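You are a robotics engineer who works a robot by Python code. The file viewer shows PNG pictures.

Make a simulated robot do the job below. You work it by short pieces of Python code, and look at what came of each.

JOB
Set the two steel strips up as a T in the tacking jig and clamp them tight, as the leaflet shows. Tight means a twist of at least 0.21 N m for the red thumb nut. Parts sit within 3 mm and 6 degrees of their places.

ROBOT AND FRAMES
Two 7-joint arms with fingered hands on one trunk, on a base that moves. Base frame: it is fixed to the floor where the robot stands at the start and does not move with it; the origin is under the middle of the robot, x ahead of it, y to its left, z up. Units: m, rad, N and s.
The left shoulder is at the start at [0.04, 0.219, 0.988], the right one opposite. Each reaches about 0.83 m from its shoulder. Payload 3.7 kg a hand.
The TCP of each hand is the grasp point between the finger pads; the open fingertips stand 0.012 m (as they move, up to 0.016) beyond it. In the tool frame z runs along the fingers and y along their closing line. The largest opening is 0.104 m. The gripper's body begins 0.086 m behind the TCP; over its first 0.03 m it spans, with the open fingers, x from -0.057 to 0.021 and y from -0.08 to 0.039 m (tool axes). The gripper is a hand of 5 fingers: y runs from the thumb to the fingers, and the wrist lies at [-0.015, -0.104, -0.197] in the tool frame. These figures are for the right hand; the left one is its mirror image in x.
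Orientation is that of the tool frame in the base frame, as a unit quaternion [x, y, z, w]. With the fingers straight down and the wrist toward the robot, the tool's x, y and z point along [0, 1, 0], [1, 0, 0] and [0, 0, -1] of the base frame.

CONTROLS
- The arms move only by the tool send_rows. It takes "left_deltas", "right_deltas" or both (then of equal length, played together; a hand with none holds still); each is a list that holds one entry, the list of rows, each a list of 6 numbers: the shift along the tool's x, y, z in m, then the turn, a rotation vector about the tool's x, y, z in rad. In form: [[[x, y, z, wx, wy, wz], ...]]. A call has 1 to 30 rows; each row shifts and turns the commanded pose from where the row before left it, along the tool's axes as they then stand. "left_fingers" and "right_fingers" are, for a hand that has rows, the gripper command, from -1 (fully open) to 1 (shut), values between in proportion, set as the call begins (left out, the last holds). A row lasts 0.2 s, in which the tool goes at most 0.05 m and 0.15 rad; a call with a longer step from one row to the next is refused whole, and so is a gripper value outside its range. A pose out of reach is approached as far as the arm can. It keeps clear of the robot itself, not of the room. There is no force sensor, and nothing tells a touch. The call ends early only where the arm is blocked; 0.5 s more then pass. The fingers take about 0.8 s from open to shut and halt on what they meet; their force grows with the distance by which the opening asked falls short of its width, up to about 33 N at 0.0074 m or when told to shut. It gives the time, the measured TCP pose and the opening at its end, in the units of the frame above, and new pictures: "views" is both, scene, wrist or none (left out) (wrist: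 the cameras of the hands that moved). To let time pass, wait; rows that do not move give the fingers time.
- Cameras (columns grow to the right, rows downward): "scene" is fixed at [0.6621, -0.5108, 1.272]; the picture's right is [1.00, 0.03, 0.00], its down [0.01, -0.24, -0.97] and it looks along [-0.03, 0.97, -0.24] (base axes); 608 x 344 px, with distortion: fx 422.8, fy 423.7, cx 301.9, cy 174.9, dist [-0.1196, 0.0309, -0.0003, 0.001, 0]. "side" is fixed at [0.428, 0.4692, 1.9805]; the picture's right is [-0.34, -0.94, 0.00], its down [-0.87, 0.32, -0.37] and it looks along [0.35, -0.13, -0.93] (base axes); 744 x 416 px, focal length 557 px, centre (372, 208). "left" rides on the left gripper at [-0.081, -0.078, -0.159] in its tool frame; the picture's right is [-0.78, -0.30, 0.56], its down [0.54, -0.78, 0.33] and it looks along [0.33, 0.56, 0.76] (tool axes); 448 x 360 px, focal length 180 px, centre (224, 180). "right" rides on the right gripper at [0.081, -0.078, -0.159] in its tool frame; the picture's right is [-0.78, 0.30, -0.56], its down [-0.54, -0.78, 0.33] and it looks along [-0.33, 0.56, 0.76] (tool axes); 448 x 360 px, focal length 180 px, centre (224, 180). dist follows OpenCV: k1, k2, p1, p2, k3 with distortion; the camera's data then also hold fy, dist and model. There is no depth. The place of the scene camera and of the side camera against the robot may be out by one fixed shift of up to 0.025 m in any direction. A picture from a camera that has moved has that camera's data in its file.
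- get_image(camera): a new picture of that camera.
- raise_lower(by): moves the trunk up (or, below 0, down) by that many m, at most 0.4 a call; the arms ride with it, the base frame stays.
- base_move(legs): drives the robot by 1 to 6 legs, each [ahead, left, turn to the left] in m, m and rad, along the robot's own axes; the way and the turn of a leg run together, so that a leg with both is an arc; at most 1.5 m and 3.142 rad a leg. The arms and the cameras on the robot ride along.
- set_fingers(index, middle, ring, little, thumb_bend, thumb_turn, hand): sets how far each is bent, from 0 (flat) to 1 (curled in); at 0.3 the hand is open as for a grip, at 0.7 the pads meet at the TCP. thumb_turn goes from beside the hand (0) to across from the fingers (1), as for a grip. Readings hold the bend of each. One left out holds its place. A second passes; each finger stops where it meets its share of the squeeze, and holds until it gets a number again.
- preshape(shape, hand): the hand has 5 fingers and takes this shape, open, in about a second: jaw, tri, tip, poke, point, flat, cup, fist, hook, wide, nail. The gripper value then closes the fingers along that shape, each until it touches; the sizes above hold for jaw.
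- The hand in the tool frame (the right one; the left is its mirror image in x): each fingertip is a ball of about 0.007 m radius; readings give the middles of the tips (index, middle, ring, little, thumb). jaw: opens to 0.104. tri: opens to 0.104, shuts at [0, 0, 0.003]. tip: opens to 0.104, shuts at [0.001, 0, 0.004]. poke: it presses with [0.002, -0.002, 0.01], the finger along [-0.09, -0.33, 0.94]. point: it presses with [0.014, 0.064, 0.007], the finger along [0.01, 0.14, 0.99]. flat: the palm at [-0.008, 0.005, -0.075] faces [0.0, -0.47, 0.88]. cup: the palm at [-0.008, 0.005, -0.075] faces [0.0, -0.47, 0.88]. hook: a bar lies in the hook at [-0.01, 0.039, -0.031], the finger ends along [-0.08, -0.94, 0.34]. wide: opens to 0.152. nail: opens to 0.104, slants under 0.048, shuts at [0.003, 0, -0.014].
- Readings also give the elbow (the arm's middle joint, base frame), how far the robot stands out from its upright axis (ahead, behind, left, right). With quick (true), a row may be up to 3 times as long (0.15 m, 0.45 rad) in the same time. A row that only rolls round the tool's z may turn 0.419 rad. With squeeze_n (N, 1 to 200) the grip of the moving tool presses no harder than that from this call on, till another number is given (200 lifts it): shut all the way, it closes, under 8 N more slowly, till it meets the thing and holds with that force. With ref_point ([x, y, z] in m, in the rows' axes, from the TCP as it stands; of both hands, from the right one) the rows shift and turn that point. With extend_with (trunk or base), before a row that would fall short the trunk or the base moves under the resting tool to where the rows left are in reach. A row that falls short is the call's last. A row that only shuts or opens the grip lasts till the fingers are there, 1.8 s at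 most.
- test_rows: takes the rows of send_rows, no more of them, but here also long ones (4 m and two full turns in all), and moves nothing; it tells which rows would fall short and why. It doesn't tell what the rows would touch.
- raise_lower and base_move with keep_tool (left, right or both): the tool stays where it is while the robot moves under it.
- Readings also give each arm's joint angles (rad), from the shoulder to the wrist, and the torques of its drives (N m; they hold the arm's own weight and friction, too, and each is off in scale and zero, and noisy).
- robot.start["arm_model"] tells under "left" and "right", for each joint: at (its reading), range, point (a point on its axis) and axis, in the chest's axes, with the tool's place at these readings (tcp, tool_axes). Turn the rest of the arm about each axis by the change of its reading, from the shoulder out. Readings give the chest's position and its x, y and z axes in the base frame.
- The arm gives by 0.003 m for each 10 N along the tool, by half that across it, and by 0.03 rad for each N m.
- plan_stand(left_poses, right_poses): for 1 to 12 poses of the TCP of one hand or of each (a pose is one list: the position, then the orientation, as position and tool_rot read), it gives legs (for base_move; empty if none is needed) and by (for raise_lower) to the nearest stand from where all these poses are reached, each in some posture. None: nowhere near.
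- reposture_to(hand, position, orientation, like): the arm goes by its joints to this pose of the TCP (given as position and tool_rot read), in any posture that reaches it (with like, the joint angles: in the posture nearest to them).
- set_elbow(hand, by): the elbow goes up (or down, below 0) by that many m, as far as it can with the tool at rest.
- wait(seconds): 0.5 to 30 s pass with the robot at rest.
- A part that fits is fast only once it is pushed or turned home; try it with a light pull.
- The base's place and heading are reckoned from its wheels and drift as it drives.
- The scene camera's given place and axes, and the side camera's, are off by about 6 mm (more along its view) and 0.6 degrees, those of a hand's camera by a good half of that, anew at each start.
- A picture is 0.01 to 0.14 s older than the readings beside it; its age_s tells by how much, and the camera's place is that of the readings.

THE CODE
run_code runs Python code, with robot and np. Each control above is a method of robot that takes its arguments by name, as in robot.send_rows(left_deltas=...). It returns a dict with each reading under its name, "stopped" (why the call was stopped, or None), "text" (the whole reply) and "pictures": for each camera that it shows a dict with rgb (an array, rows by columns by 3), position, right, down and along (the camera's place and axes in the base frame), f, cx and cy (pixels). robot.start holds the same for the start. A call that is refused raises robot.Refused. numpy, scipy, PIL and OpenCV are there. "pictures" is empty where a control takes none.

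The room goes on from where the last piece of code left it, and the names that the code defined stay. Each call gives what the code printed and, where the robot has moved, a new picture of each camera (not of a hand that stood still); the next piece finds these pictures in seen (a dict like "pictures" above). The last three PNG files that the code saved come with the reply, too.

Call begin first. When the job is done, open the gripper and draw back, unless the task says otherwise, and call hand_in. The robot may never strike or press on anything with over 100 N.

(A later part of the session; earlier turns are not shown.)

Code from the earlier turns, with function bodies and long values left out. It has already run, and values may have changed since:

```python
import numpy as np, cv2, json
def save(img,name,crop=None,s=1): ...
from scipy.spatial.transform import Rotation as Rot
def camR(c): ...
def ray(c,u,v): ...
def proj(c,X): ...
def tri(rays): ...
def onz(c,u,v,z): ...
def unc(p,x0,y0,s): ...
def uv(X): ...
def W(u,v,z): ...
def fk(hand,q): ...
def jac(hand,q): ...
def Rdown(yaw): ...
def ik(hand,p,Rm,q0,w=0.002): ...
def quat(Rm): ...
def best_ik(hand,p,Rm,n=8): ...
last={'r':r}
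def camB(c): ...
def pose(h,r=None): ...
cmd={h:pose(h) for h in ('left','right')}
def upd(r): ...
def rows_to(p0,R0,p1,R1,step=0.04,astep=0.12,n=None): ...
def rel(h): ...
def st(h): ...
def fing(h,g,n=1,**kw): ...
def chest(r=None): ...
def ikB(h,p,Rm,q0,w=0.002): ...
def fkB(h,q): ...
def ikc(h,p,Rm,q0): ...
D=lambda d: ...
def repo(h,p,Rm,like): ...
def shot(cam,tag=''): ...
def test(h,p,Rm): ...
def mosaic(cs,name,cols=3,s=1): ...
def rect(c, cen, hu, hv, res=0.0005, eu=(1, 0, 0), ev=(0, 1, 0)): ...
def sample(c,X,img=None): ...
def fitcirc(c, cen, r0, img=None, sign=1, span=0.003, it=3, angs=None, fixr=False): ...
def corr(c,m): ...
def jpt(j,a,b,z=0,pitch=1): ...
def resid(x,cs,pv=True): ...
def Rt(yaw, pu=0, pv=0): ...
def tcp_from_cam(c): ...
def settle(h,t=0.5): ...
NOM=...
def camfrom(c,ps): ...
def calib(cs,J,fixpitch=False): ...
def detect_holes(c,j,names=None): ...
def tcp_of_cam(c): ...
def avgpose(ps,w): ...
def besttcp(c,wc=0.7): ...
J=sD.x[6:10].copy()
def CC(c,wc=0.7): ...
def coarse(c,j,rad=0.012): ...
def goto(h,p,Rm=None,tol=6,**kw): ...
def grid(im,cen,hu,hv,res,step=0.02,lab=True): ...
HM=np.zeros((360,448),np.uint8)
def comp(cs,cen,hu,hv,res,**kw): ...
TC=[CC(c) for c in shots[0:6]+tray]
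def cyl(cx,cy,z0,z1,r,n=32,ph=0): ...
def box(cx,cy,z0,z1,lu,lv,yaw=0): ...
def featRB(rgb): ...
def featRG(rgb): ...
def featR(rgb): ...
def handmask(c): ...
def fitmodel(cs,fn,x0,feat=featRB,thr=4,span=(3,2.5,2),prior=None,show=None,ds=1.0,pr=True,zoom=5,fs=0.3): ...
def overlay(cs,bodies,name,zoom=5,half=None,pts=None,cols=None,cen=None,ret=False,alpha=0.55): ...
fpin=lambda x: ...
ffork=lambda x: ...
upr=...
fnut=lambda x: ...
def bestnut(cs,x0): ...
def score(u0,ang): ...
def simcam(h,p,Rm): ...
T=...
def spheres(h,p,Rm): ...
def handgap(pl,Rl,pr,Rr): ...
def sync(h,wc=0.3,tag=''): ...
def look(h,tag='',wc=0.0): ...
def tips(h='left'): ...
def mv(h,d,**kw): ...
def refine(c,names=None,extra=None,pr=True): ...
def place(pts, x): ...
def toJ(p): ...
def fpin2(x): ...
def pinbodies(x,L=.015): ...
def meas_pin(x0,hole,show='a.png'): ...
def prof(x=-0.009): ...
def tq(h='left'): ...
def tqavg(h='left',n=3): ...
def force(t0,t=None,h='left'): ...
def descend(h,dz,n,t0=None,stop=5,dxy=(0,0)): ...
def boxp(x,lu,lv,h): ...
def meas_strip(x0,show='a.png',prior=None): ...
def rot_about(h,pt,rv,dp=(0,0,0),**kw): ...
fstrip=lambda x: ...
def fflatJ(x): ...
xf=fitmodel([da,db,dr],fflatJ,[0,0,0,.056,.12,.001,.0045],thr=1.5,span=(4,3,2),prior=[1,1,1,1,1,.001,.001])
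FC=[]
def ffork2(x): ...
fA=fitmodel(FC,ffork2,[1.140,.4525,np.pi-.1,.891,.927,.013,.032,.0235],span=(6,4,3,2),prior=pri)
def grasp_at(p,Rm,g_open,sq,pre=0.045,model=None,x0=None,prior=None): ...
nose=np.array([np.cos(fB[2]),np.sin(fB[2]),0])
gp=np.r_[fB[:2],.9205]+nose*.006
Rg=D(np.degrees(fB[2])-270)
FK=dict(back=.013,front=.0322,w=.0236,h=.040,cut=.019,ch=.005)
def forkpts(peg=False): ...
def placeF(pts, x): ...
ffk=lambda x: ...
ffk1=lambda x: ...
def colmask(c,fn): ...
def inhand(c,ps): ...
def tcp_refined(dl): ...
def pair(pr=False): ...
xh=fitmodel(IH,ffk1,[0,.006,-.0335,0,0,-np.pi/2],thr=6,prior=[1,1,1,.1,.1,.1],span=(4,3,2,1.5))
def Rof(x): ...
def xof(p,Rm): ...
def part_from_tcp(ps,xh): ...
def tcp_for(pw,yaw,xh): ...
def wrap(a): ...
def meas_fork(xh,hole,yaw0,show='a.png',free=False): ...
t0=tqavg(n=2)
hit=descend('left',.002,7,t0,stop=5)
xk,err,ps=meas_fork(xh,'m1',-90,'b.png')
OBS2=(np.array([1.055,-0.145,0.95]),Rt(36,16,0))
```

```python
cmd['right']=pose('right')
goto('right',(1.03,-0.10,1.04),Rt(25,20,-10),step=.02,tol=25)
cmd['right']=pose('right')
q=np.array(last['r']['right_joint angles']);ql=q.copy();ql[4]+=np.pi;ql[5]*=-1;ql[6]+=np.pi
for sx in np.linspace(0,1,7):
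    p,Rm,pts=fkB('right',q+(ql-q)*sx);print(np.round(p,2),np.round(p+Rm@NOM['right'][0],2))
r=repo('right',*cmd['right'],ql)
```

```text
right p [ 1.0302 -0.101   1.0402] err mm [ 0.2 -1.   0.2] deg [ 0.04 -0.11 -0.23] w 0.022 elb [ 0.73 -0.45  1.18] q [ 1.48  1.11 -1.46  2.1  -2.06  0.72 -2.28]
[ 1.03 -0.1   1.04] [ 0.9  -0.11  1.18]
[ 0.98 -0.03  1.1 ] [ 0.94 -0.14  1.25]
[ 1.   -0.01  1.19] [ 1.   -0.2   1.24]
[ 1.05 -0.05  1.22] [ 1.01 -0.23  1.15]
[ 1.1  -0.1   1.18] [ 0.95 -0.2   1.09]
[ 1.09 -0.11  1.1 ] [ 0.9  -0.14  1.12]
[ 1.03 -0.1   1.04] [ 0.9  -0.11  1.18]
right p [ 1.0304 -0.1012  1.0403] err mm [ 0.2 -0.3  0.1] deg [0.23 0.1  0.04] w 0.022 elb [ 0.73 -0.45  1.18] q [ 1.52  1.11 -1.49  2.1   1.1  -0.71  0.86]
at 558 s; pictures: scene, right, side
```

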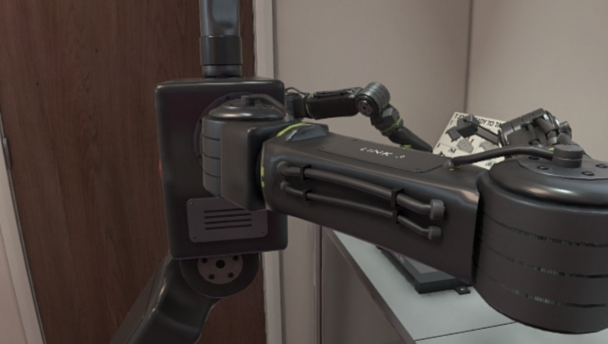

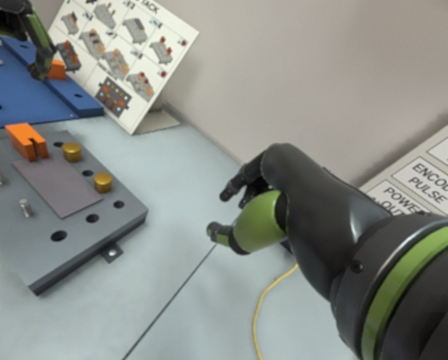

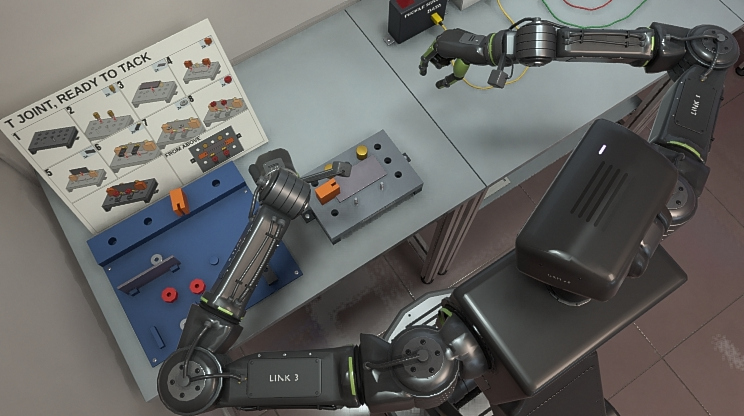

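```python
OBS2=(np.array([1.04,-0.115,0.93]),Rt(48,20,0))
print('gap',handgap(jpt(J,0,-.074,.034),D(0),*OBS2),handgap(jpt(J,0,-.074,.09),D(0),*OBS2),simcam('right',*OBS2)['position'],np.round(proj(simcam('right',*OBS2),T)).tolist())
def safe(h,p,Rm,**kw):
    rows=rows_to(*cmd[h],np.array(p,float),Rm);t=robot.test_rows(**{h+'_deltas':[rows]})['text']
    if not t.startswith('every'): print(t);raise RuntimeError('out of reach')
    return goto(h,p,Rm,**kw)
safe('right',*OBS2,step=.02);sync('right')
FC=[]
for p,y in [((1.10,.52,1.0),-20),((1.08,.52,.99),15),((1.08,.50,.99),50)]:
    safe('left',p,D(y),quiet=True);d=sync('left');d['mask']=HM;FC.append(d)
fA=fitmodel(FC,ffork2,np.r_[fA[:3],.891,.927,.013,.0322,.0236],span=(4,3,2),prior=[.002,.002,1,.001,.001,.0003,.0003,.001],show='b.png',zoom=4)
print(np.degrees(fA[2]))
nose=np.array([np.cos(fA[2]),np.sin(fA[2]),0]);gp=np.r_[fA[:2],.9205]+nose*.006
Rg=D(np.degrees(fA[2])-90)
test('left',gp,Rg)
```

```text
gap 0.07858422095155598 0.09657022520121311 [ 0.9263 -0.1764  1.0782] [[148.0, 106.0], [134.0, 78.0], [124.0, 114.0], [101.0, 52.0], [68.0, 92.0], [61.0, 49.0]]
right p [ 1.0406 -0.1129  0.9318] err mm [0.6 2.1 1.8] deg [0.09 0.05 0.09] w 0.022 elb [ 0.75 -0.44  1.14] q [ 1.27  1.02 -1.51  1.72  1.89 -0.56 -0.35]
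[1.1392 0.453  2.8788 0.892  0.9278 0.013  0.0322 0.0241] n 315 med px 0.16
164.94217603261896
every row is in reach
left fingertips at the last pose, as now bent (base frame): [[1.003, 0.739, 0.917], [0.985, 0.739, 0.917], [0.968, 0.704, 0.976], [0.957, 0.704, 0.982], [0.992, 0.682, 0.918]]
at 568 s; pictures: scene, right, left, side, b.png
```

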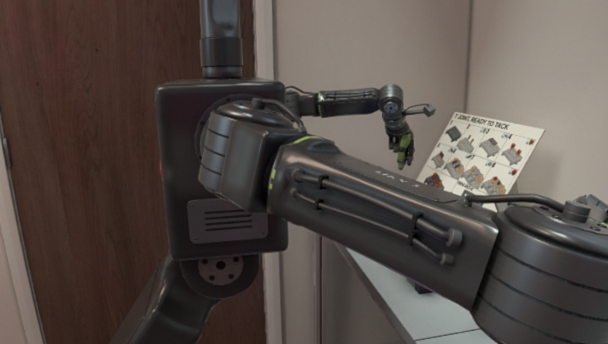

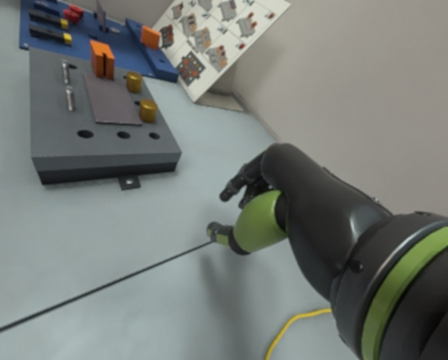

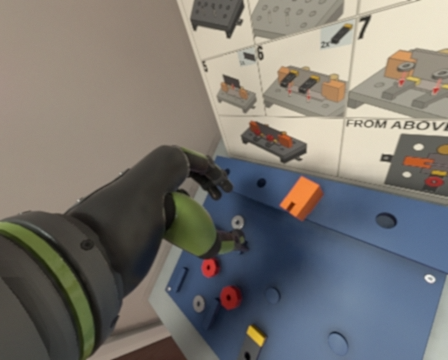

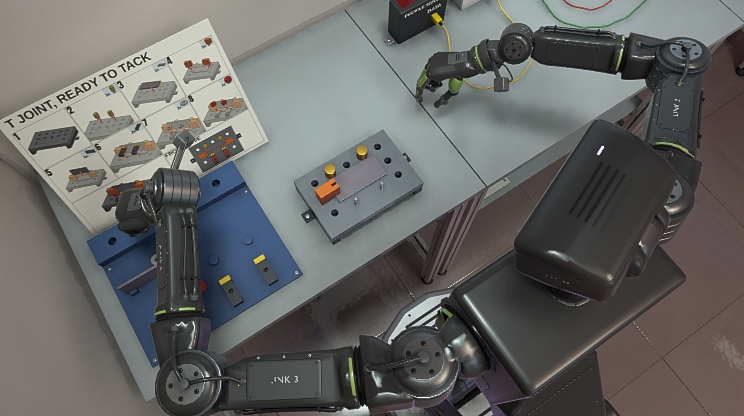

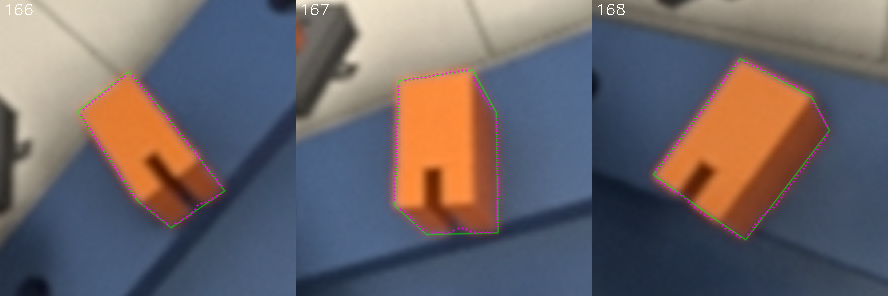

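```python
gp[:2]+=[.0005,0]
d0,d1=grasp_at(gp,Rg,0.15,14)
overlay([d0,d1],ffork2(fA),'b.png',zoom=4,half=50)
assert .016<last['r']['left_grip_width']<.023
mv('left',(0,0,0.012),step=0.004,quiet=True)
mv('left',(0,0,0.05),step=0.008,quiet=True);tips()
safe('left',(1.06,.33,1.02),D(20),quiet=True)
IH=[]
for p,y in ((jpt(J,.02,-.02,.095),-10),(jpt(J,.03,-.05,.09),-70),(jpt(J,.03,-.05,.09),-110)):
    print(handgap(p,D(y),*cmd['right']))
    safe('left',p,D(y),quiet=True);dl,dr,ps=pair(True);IH+=[inhand(dl,ps),inhand(dr,ps)] if y==-10 else [inhand(dr,ps)]
xh=fitmodel(IH,ffk1,[-.001,-.006,-.0335,0,0,np.pi/2],thr=6,prior=[1,1,1,.1,.1,.1],span=(4,3,2,1.5))
print(np.degrees(xh[3:]))
overlay(IH,[placeF(b,xh) for b in forkpts(True)],'a.png',zoom=6,half=42,alpha=.4,cols=2)
```

```text
grasp err [2.4 0.3 0.4]
left p [1.1358 0.4559 0.9207] err mm [-0.3  1.  -0.1] deg [0.04 0.03 0.01] w 0.0192 elb [0.81 0.45 1.14] q [ 1.37  0.72 -1.42  1.14  0.78 -1.62  1.72]
 tips i,m,t [[-7.7, 16.1, 2.8], [8.0, 15.6, 4.2], [0.1, -17.8, 3.4]] w 0.0192 bend [0.64, 0.64, 0.99, 1.0, 0.62, 1.0]
 tips i,m,t [[-7.7, 16.1, 2.8], [7.9, 15.8, 3.7], [0.1, -17.8, 3.4]] w 0.0183 bend [0.64, 0.63, 1.0, 1.0, 0.62, 1.0]
0.158244354006724
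 refine left ['b5', 'm5', 'f1', 'f5'] [ 0.2 -0.   0.8 -0.8  0.1 -0.6] res 0.08
 refine right ['b5', 'm5', 'f5'] [-0.3 -0.4  0.8 -0.2 -0.4  1. ] res 0.06
0.12059090158592217
 refine left ['b1', 'b3', 'm5', 'f5'] [-0.1 -0.5 -0.2  1.   0.1  0.5] res 0.02
 refine right ['b5', 'm5', 'f5'] [-0.3 -0.4  0.7 -0.4 -0.3  1.4] res 0.06
0.10967712407492222
 refine left ['b1', 'b3', 'm5', 'f1', 'f5'] [-0.2 -0.7  0.1  0.6  0.1  0.5] res 0.05
 refine right ['b5', 'm5', 'f5'] [-0.2 -0.4  0.7 -0.2 -0.3  1.2] res 0.06
[-0.0014 -0.0048 -0.0328 -0.0518  0.0216  1.5656] n 396 med px 0.25
[-2.969   1.2386 89.7043]
at 588 s; pictures: scene, left, side, b.png, a.png
```

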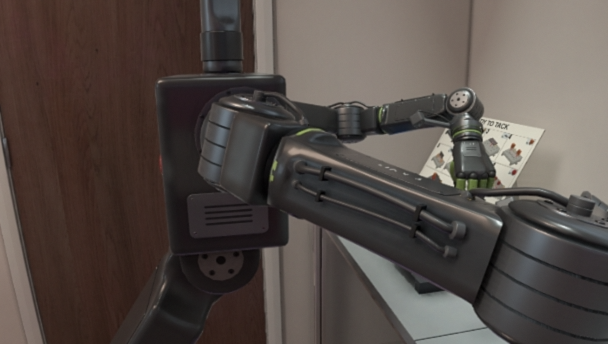

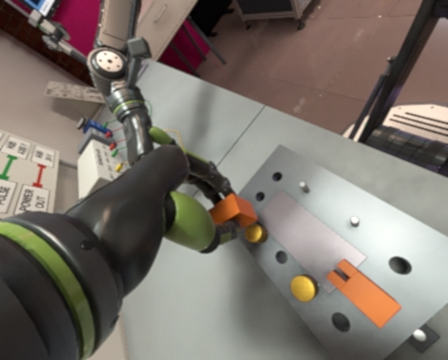

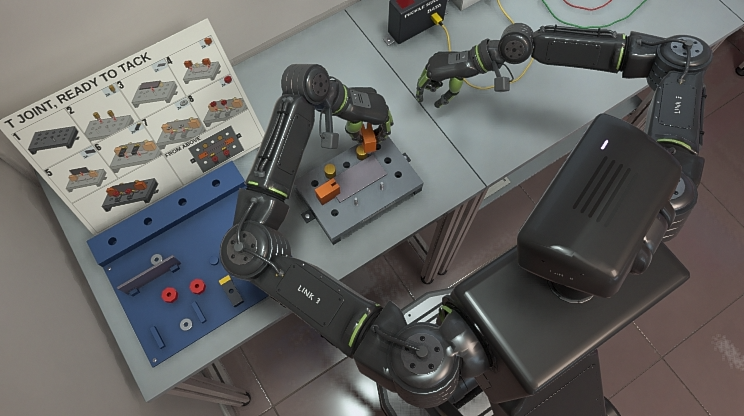

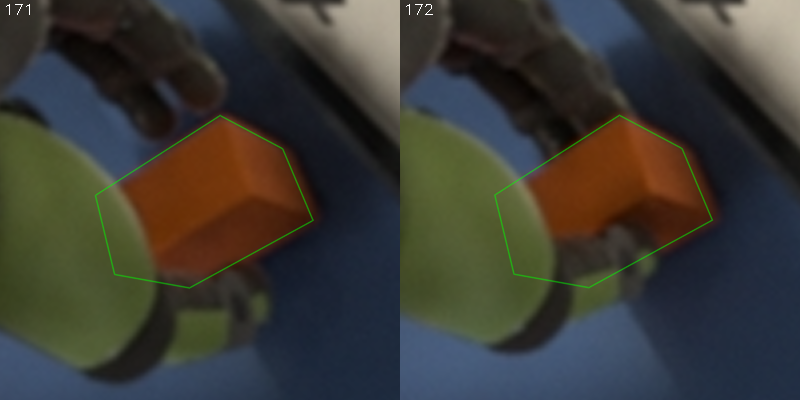

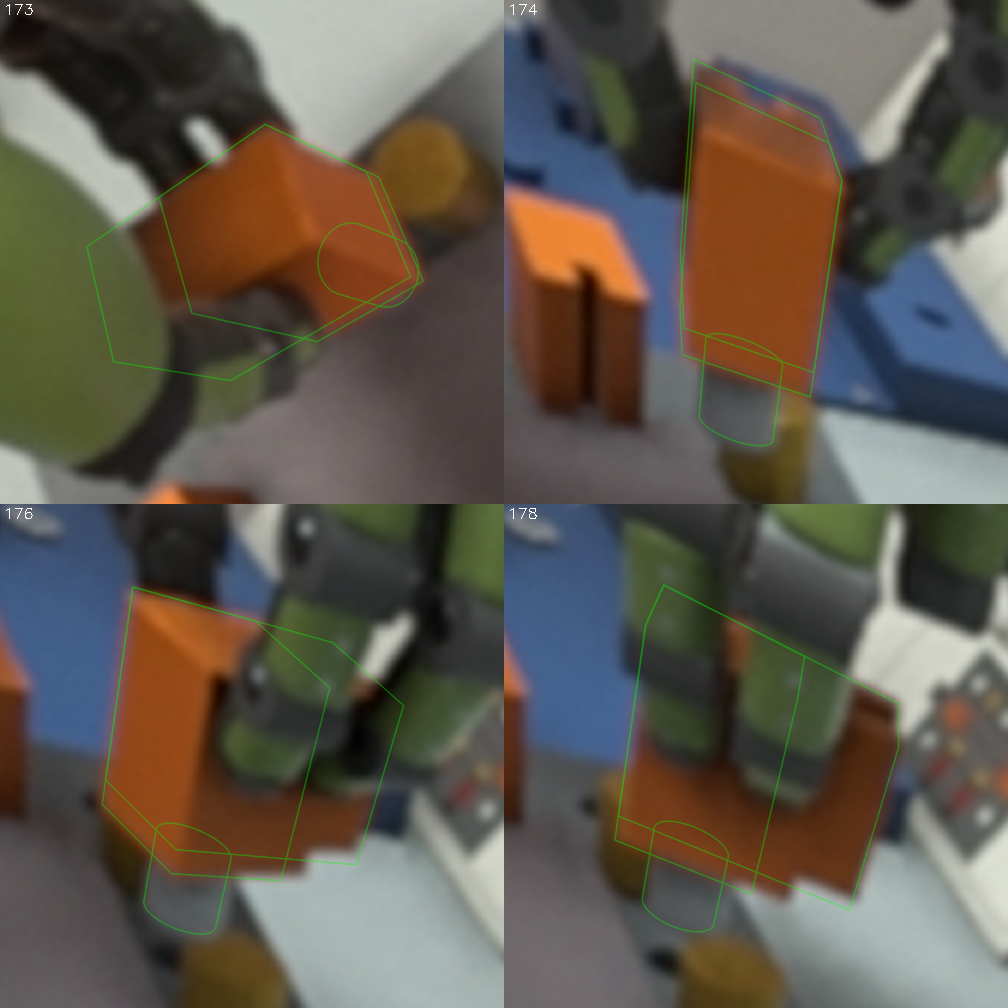

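```python
def ffk3(x):
    b1=box((x[6]-x[7])/2,0,0,x[10],x[6]+x[7],x[9]);b2=box((x[8]-x[7])/2,0,x[11],x[10],x[8]+x[7],x[9])
    return [placeF(b2,x),placeF(b1,x)]
def ffk4(x):
    b1=box((x[6]-x[7])/2,0,0,x[11]+.006,x[6]+x[7],x[9]);b2=box((x[8]-x[7])/2,0,x[11],x[10],x[8]+x[7],x[9])
    return [placeF(b2,x),placeF(b1,x)]
x=fitmodel(IH,ffk4,np.r_[xh[:3],-.02,.02,xh[5],.0195,.013,.0322,.0236,.04,.005],thr=6,prior=[1,1,1,.1,.1,.1,.003,.0001,.002,.001,.002,.002],span=(3,2,1.5,1.5))
print(np.degrees(x[3:6]))
overlay(IH[1:],ffk4(x)+[placeF(cyl(0,0,-.016,0,.0075),x)],'a.png',zoom=8,half=36,alpha=.4,cols=3)
xk4=x
xf=fitmodel([dl,dr],fflatJ,xf,thr=1.5,span=(3,2),prior=[1,1,1,.0003,.0002,.0003,.0003])
ims=[grid(rect(c,jpt(J,0,0,.0045),.035,.075,.00015)[0],jpt(J,0,0,.0045),.035,.075,.00015,.01) for c in (dl,)]
im=ims[0]
for sv in (-.06,.06):
    a=jpt(J,.028,sv)-J[:3];b=jpt(J,-.028,sv)-J[:3]
    cv2.line(im,(int(500-a[1]/.00015),int(233-a[0]/.00015)),(int(500-b[1]/.00015),int(233-b[0]/.00015)),(255,0,0),1)
save(im,'b.png')
```

```text
[-0.0019 -0.005  -0.0327 -0.0459  0.0482  1.5829  0.0198  0.013   0.0326  0.0226  0.0398  0.0075] n 369 med px 0.28
[-2.6306  2.7641 90.6942]
[ 0.0001 -0.0004 -0.0028  0.0553  0.1196  0.0019  0.0049] n 347 med px 0.18
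at 588 s; pictures: a.png, b.png
```

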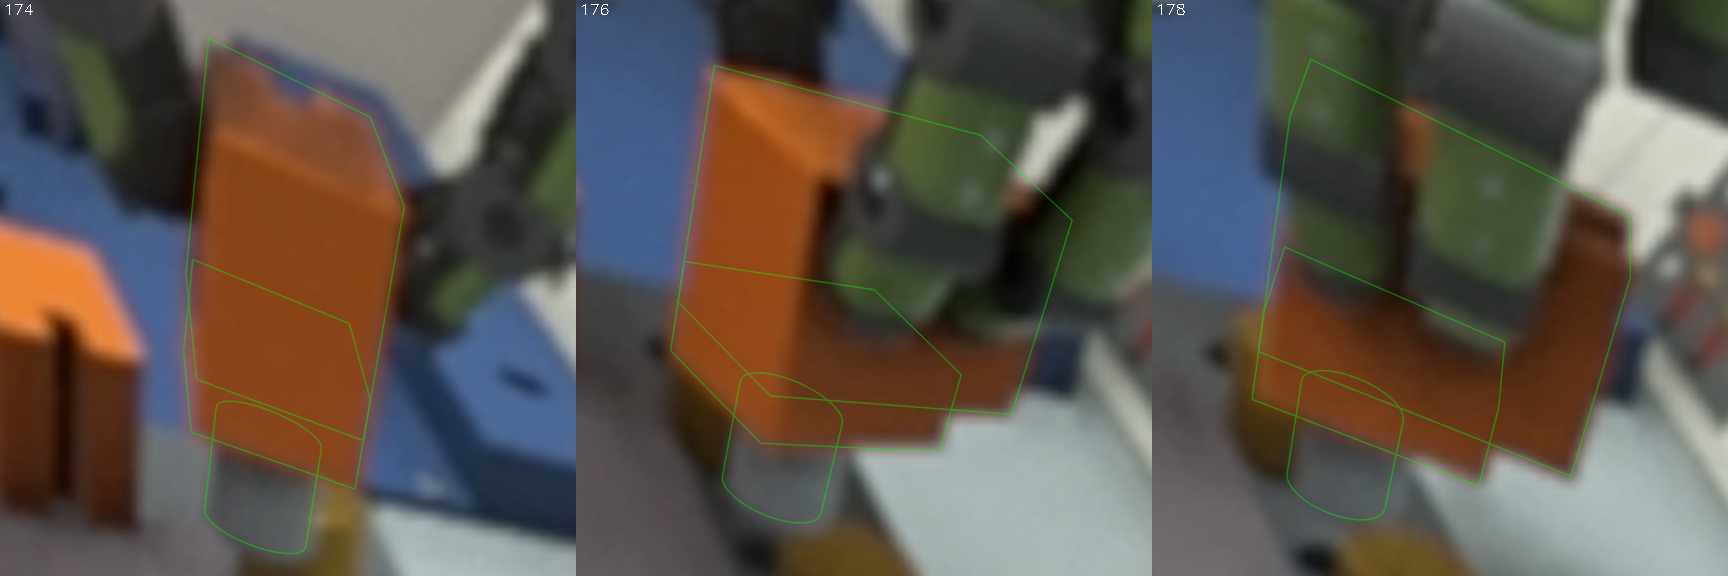

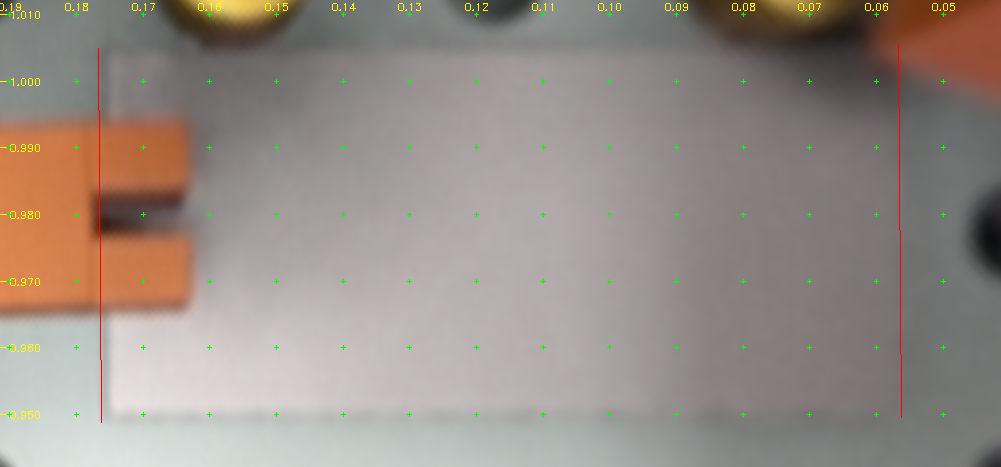

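```python
FK.update(back=.014,front=.0315,cut=.0188,ch=.007,w=.023)
ffk1=lambda x:ffk4(np.r_[x[:6],FK['cut'],FK['back'],FK['front'],FK['w'],FK['h'],FK['ch']])
xh=fitmodel(IH,ffk1,xk4[:6]+[0,.001,0,0,0,0],thr=6,prior=[1,1,1,.1,.1,.1],span=(3,2,1.5));print(np.degrees(xh[3:]))
pw,Rw=tcp_for(jpt(J,0,-.08,.05),np.pi/2+J[3],xh)
print(handgap(pw-[0,0,.05],Rw,*cmd['right']))
safe('left',pw+[0,0,.012],Rw,quiet=True)
goto('left',pw-[0,0,.02],Rw,step=.008)
xk,err,ps=meas_fork(xh,'m5',90,'b.png')
mv('left',err+[0,0,.004],step=.003)
xk,err,ps=meas_fork(xh,'m5',90,free=True)
```

```text
[-0.0018 -0.0039 -0.0328 -0.0449  0.0363  1.5804] n 370 med px 0.29
[-2.5702  2.0782 90.5518]
0.06751976908003726
left p [0.9764 0.0363 0.9678] err mm [-1.8 -2.5  0.3] deg [-0.02  0.15 -0.17] w 0.0188 elb [0.87 0.34 1.14] q [ 1.39  0.31 -1.48  2.    0.74 -1.74  1.55]
by hand root [-0.7 -2.  30.6] tip [-0.8 -2.  14.6] tilt [0.1 0.2] yaw -0.22
by fit  root [-0.7 -1.3 29.7] tip [-0.8 -1.2 13.7] tilt [0.2 0.3] yaw 0.48
left p [0.978  0.0393 0.9566] err mm [-1.  -1.1 -0.8] deg [-0.02  0.15 -0.17] w 0.0187 elb [0.87 0.34 1.13] q [ 1.37  0.32 -1.5   2.    0.72 -1.72  1.56]
by hand root [ 0.   0.8 19.9] tip [-0.   0.8  3.9] tilt [0.1 0.2] yaw -0.19
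by fit  root [-0.2  1.5 19.2] tip [-0.4  1.6  3.2] tilt [0.5 0.5] yaw 0.58
at 595 s; pictures: scene, left, side, b.png, a.png
```

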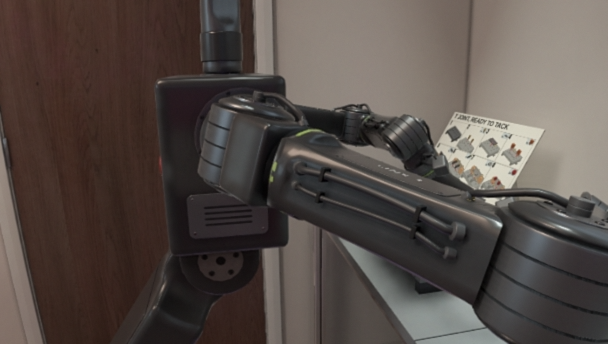

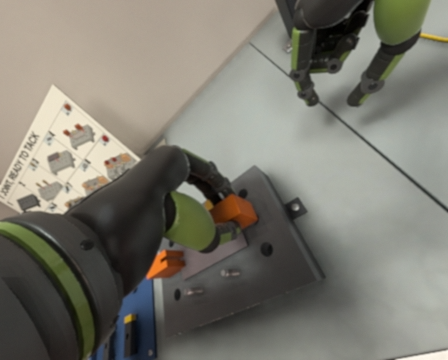

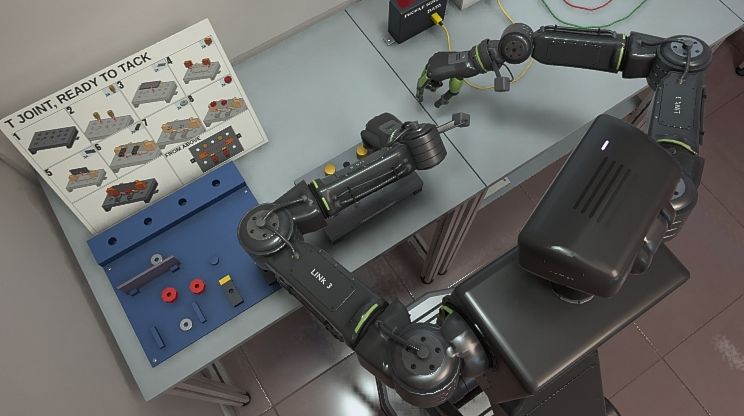

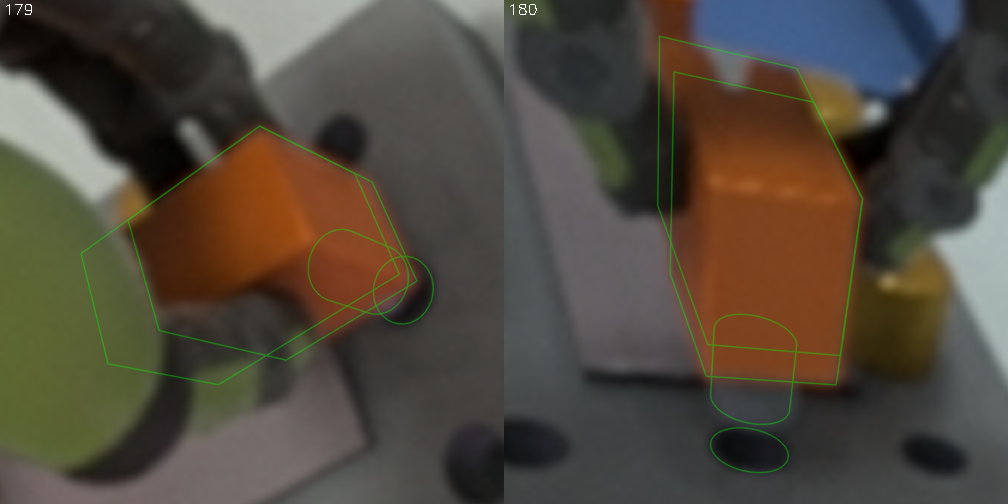

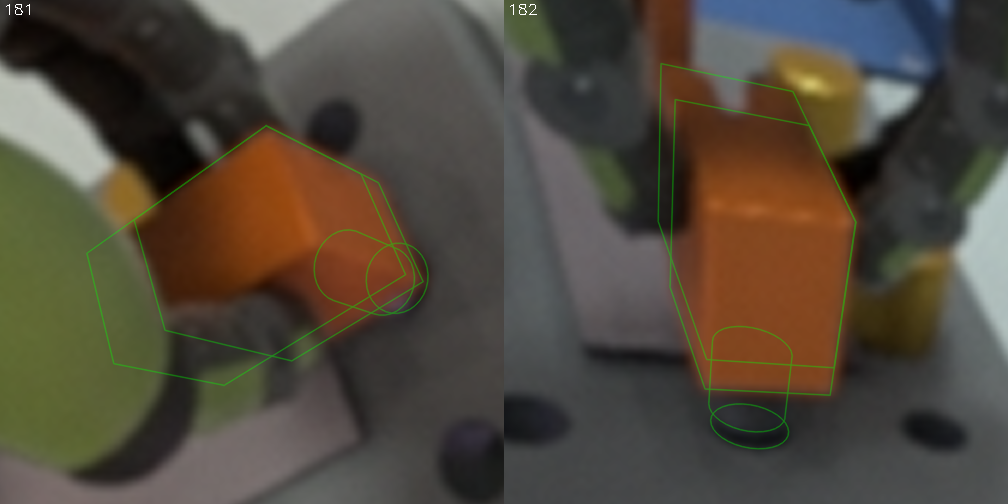

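```python
mv('left',(0,-.0011,-.001),quiet=True)
t0=tqavg(n=2)
hit=descend('left',.002,5,t0,stop=4)
xk,err,ps=meas_fork(xh,'m5',90)
```

```text
cmd z 0.9544 meas z 0.9541 err [-0.5 -2.  -0.3] F [-1.9  0.4  2.4]
  cmd z 0.9524 meas z 0.9519 err [-1.9 -0.  -0.5] F [-1.2  0.2  0.7]
  cmd z 0.9504 meas z 0.9500 err [-2.  -0.5 -0.4] F [-0.8  0.1  0.8]
  cmd z 0.9484 meas z 0.9474 err [-0.9 -0.4 -1. ] F [-0.5  0.5  0.5]
  cmd z 0.9464 meas z 0.9454 err [-2.  -0.4 -1. ] F [-0.5  0.4  0.9]
by hand root [-0.4 -0.1  8.4] tip [-0.5 -0.  -7.6] tilt [0.1 0.2] yaw -0.17
by fit  root [-0.7  0.7  7.4] tip [-0.8  0.7 -8.6] tilt [0.1 0.4] yaw 1.15
at 600 s; pictures: scene, left, side, a.png
```

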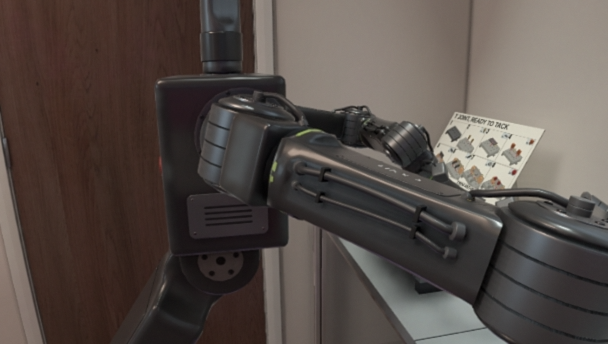

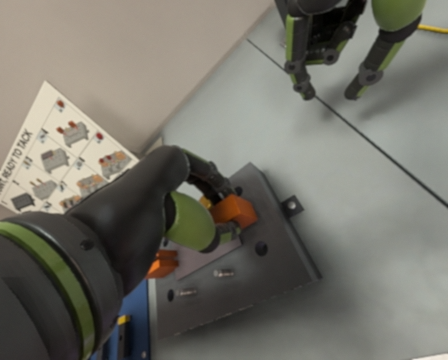

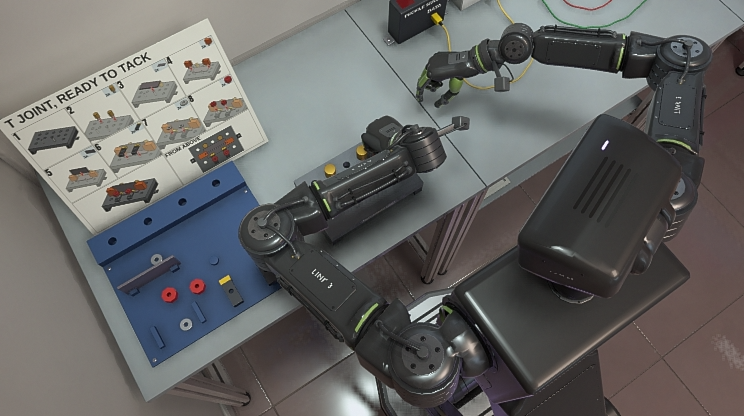

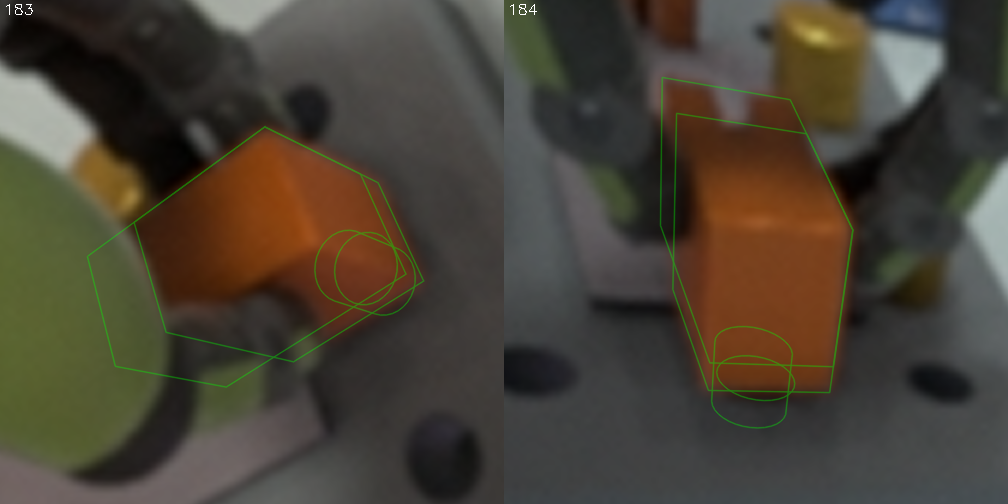

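```python
mv('left',(.0005,-.0004,0),quiet=True)
hit=descend('left',.002,7,t0,stop=5)
xk,err,ps=meas_fork(xh,'m5',90,'b.png')
assert hit and toJ(xk[:3])[2]<.0015
fing('left',0.35,n=3);fing('left',0.2,n=2)
mv('left',(0,0,.035),step=.006,quiet=True)
VC=[]
for p,y in ((jpt(J,.07,.04,.09),-10),(jpt(J,.08,.10,.09),-20),(jpt(J,.09,.04,.09),-65)):
    safe('left',p,D(y),quiet=True);dl,dr,ps=pair(True);dl['mask']=HM;VC.append(dl)
ims=[]
for c in VC:
    im=rect(c,jpt(J,0,0,.040),.02,.1,.00015,eu=Rot.from_rotvec([0,0,J[3]]).apply([1,0,0]),ev=Rot.from_rotvec([0,0,J[3]]).apply([0,1,0]))[0]
    cv2.line(im,(0,133),(1334,133),(0,255,0),1)
    for sv in (-60,60): cv2.line(im,(int(667+sv/.15),90),(int(667+sv/.15),176),(0,255,0),1)
    ims.append(im)
mosaic(ims,'a.png',1)
```

```text
cmd z 0.9444 meas z 0.9445 err [-2.3 -0.5  0.1] F [-0.7  0.4  1. ]
  cmd z 0.9424 meas z 0.9421 err [-1.3 -0.1 -0.3] F [-0.7  0.2  0.8]
  cmd z 0.9404 meas z 0.9413 err [-1.6 -1.   0.9] F [ 0.5 -0.4 -0.7]
  cmd z 0.9384 meas z 0.9383 err [-1.8 -0.2 -0.1] F [ 0.7 -0.3  0.5]
  cmd z 0.9364 meas z 0.9385 err [-1.8  0.6  2.1] F [-1.   0.4  4. ]
  cmd z 0.9344 meas z 0.9381 err [-1.8  0.6  3.7] F [-1.1  0.5  8.1]
by hand root [-0.1 -0.8  0.6] tip [ -0.1  -0.8 -15.4] tilt [-0.  0.] yaw -0.28
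by fit  root [-0.3  0.4 -0.5] tip [ -0.7   0.4 -16.5] tilt [-0.1  1.3] yaw 0.95
 refine left ['b1', 'b3', 'b5', 'f1', 'f5'] [ 0.3 -0.5  0.3  1.5 -0.2 -1.8] res 0.05
 refine right ['b5', 'f5'] [ 0.2 -0.2  0.1 -0.7  0.2  1.8] res 0.05
 refine left ['b1', 'b3', 'b5', 'f1'] [ 0.6 -0.2  0.1  0.3  1.  -0.4] res 0.04
 refine right ['b5', 'f5'] [-0.2  0.3 -0.2 -1.3 -0.9  0.4] res 0.03
 refine left ['b1', 'b3', 'b5', 'f1', 'f5'] [-0.1 -0.2  0.4  0.8 -0.6  1.3] res 0.04
 refine right ['f5'] [ 0.3 -0.2  0.1  0.3  0.7  0.4] res 0.01
at 615 s; pictures: scene, left, side, b.png, a.png
```

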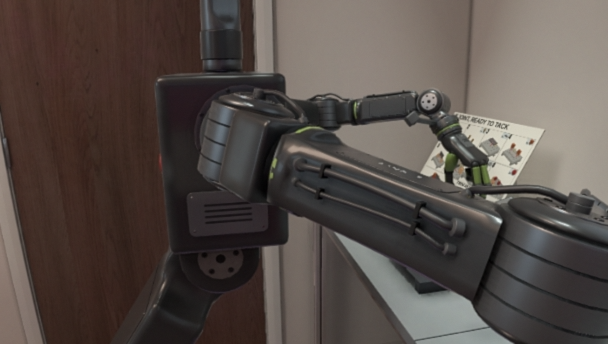

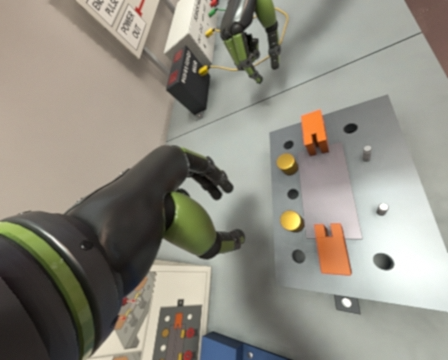

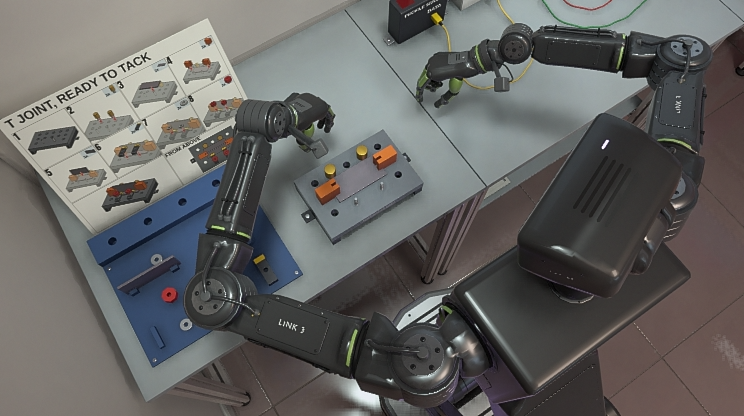

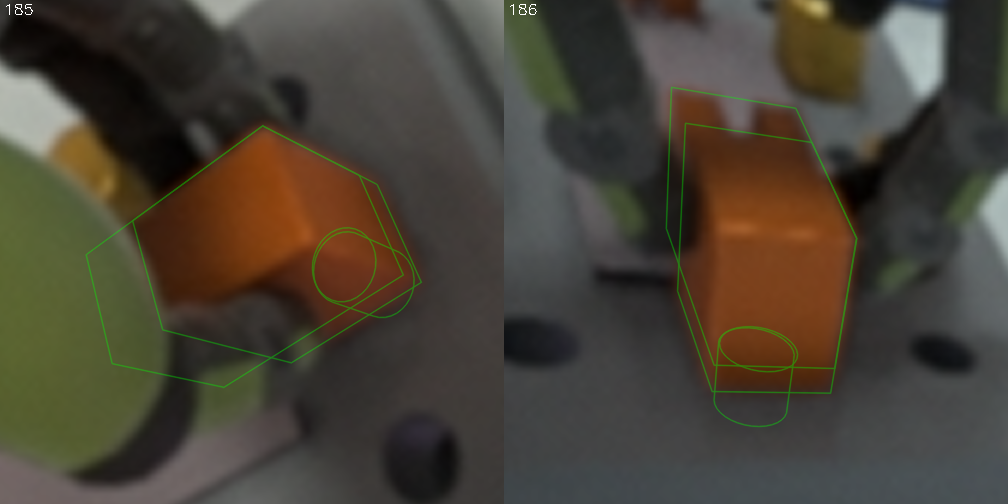

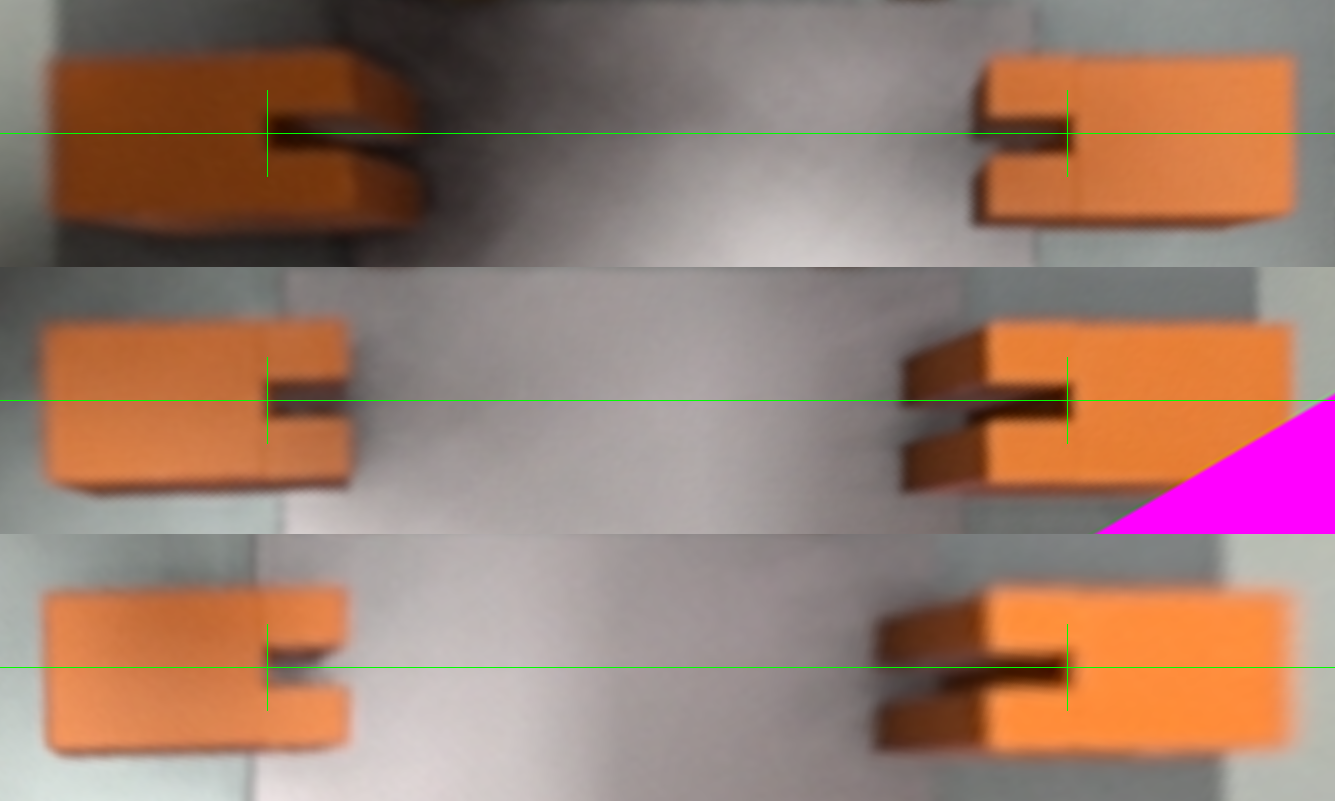

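```python
safe('left',(1.03,.35,1.02),D(-20),quiet=True,left_fingers=0.3)
UC=[]
for p,y in [((1.10,.60,.99),0),((1.07,.63,.97),20),((1.04,.60,.97),35),((1.10,.55,.99),-25)]:
    safe('left',p,D(y),quiet=True);d=sync('left');d['mask']=HM;UC.append(d)
upr2=fitmodel(UC+TC,ffork,upr,thr=2,span=(3,2,2),prior=[1,1,.002,1,1,1,1])
cen=np.array([1.029,.576,upr2[3]])
ims=[grid(rect(c,cen,.012,.075,.00012)[0],cen,.012,.075,.00012,.01) for c in UC+[TC[0],TC[6]]]
mosaic(ims,'a.png',1)
```

```text
[1.029  0.5763 0.8676 0.916  0.0058 0.1175 0.0067] n 2204 med px 0.3
at 627 s; pictures: scene, left, side, a.png
```

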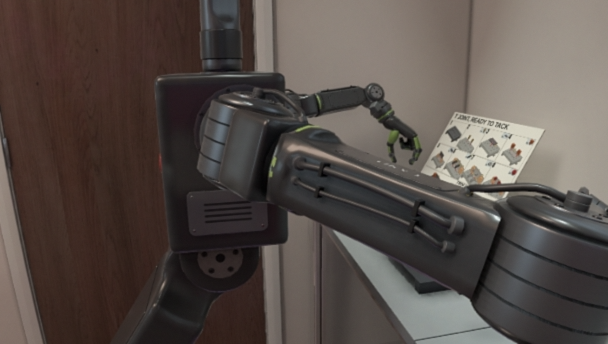

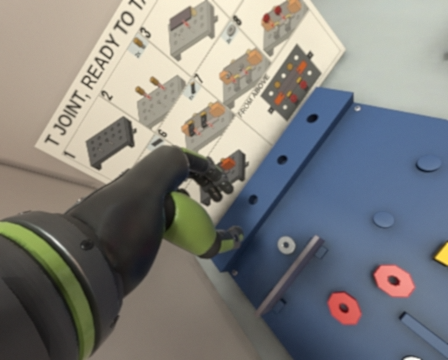

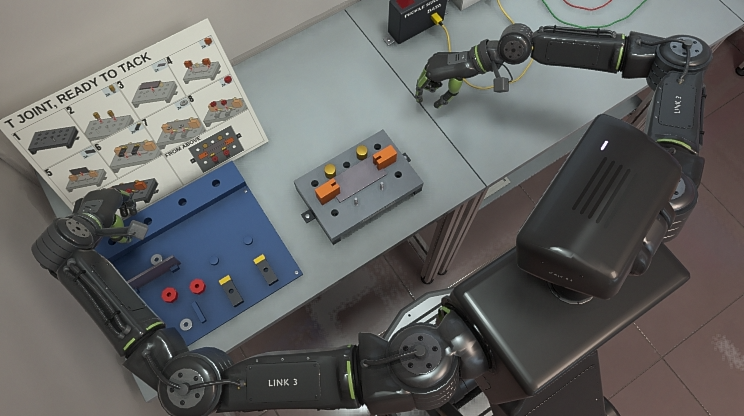

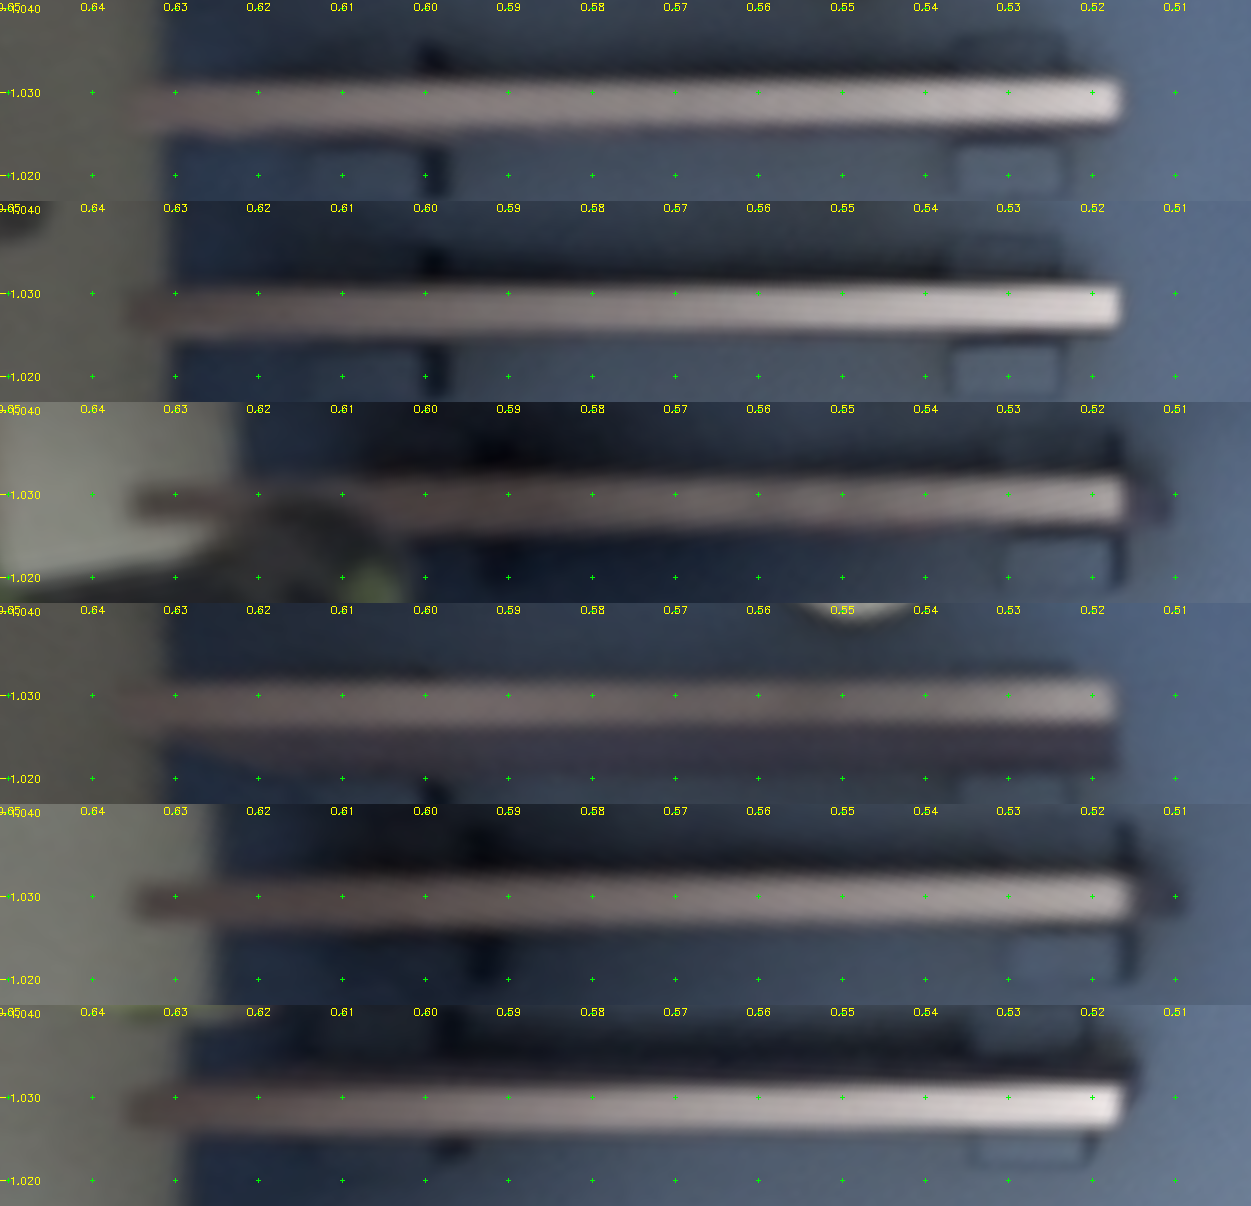

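```python
Ro=Rt(55,18,0);camp=np.array([.978,-.125,1.075]);OBS3=(camp-Ro@NOM['right'][0],Ro)
print(OBS3[0],handgap(jpt(J,0,0,.05),D(0),*OBS3),np.round(proj(simcam('right',*OBS3),T)).tolist())
safe('right',*OBS3,step=.02);sync('right')
Rg=D(.4);gp=np.array([1.0295,.576,.910])
safe('left',gp+[0,0,.06],Rg,quiet=True)
d0,d1=grasp_at(gp,Rg,0.45,20,pre=.04)
overlay([d0,d1],ffork([1.0287,.576,.866,.916,.005,.12,.007]),'a.png',zoom=4,half=70)
```

```text
[ 1.0891 -0.0593  0.9292] 0.12284022237635414 [[132.0, 120.0], [125.0, 84.0], [91.0, 130.0], [90.0, 52.0], [26.0, 96.0], [32.0, 44.0]]
right p [ 1.0887 -0.0607  0.9291] err mm [-0.4 -1.4 -0.1] deg [0.01 0.17 0.09] w 0.022 elb [ 0.81 -0.38  1.13] q [ 1.3   0.77 -1.49  1.47  1.95 -0.64 -0.5 ]
grasp err [-1.1  1.2  1.2]
left p [1.0279 0.5772 0.911 ] err mm [-0.5  0.1 -0.1] deg [ 0.01 -0.01  0.04] w 0.0013 elb [0.64 0.57 1.16] q [ 1.03  1.4  -1.2   1.4   1.51 -0.76 -0.  ]
 tips i,m,t [[-8.3, 6.8, 2.8], [7.5, 5.4, 3.7], [-0.1, -9.4, 2.0]] w 0.0013 bend [0.7, 0.7, 0.98, 0.99, 0.68, 1.0]
at 637 s; pictures: scene, right, left, side, a.png
```

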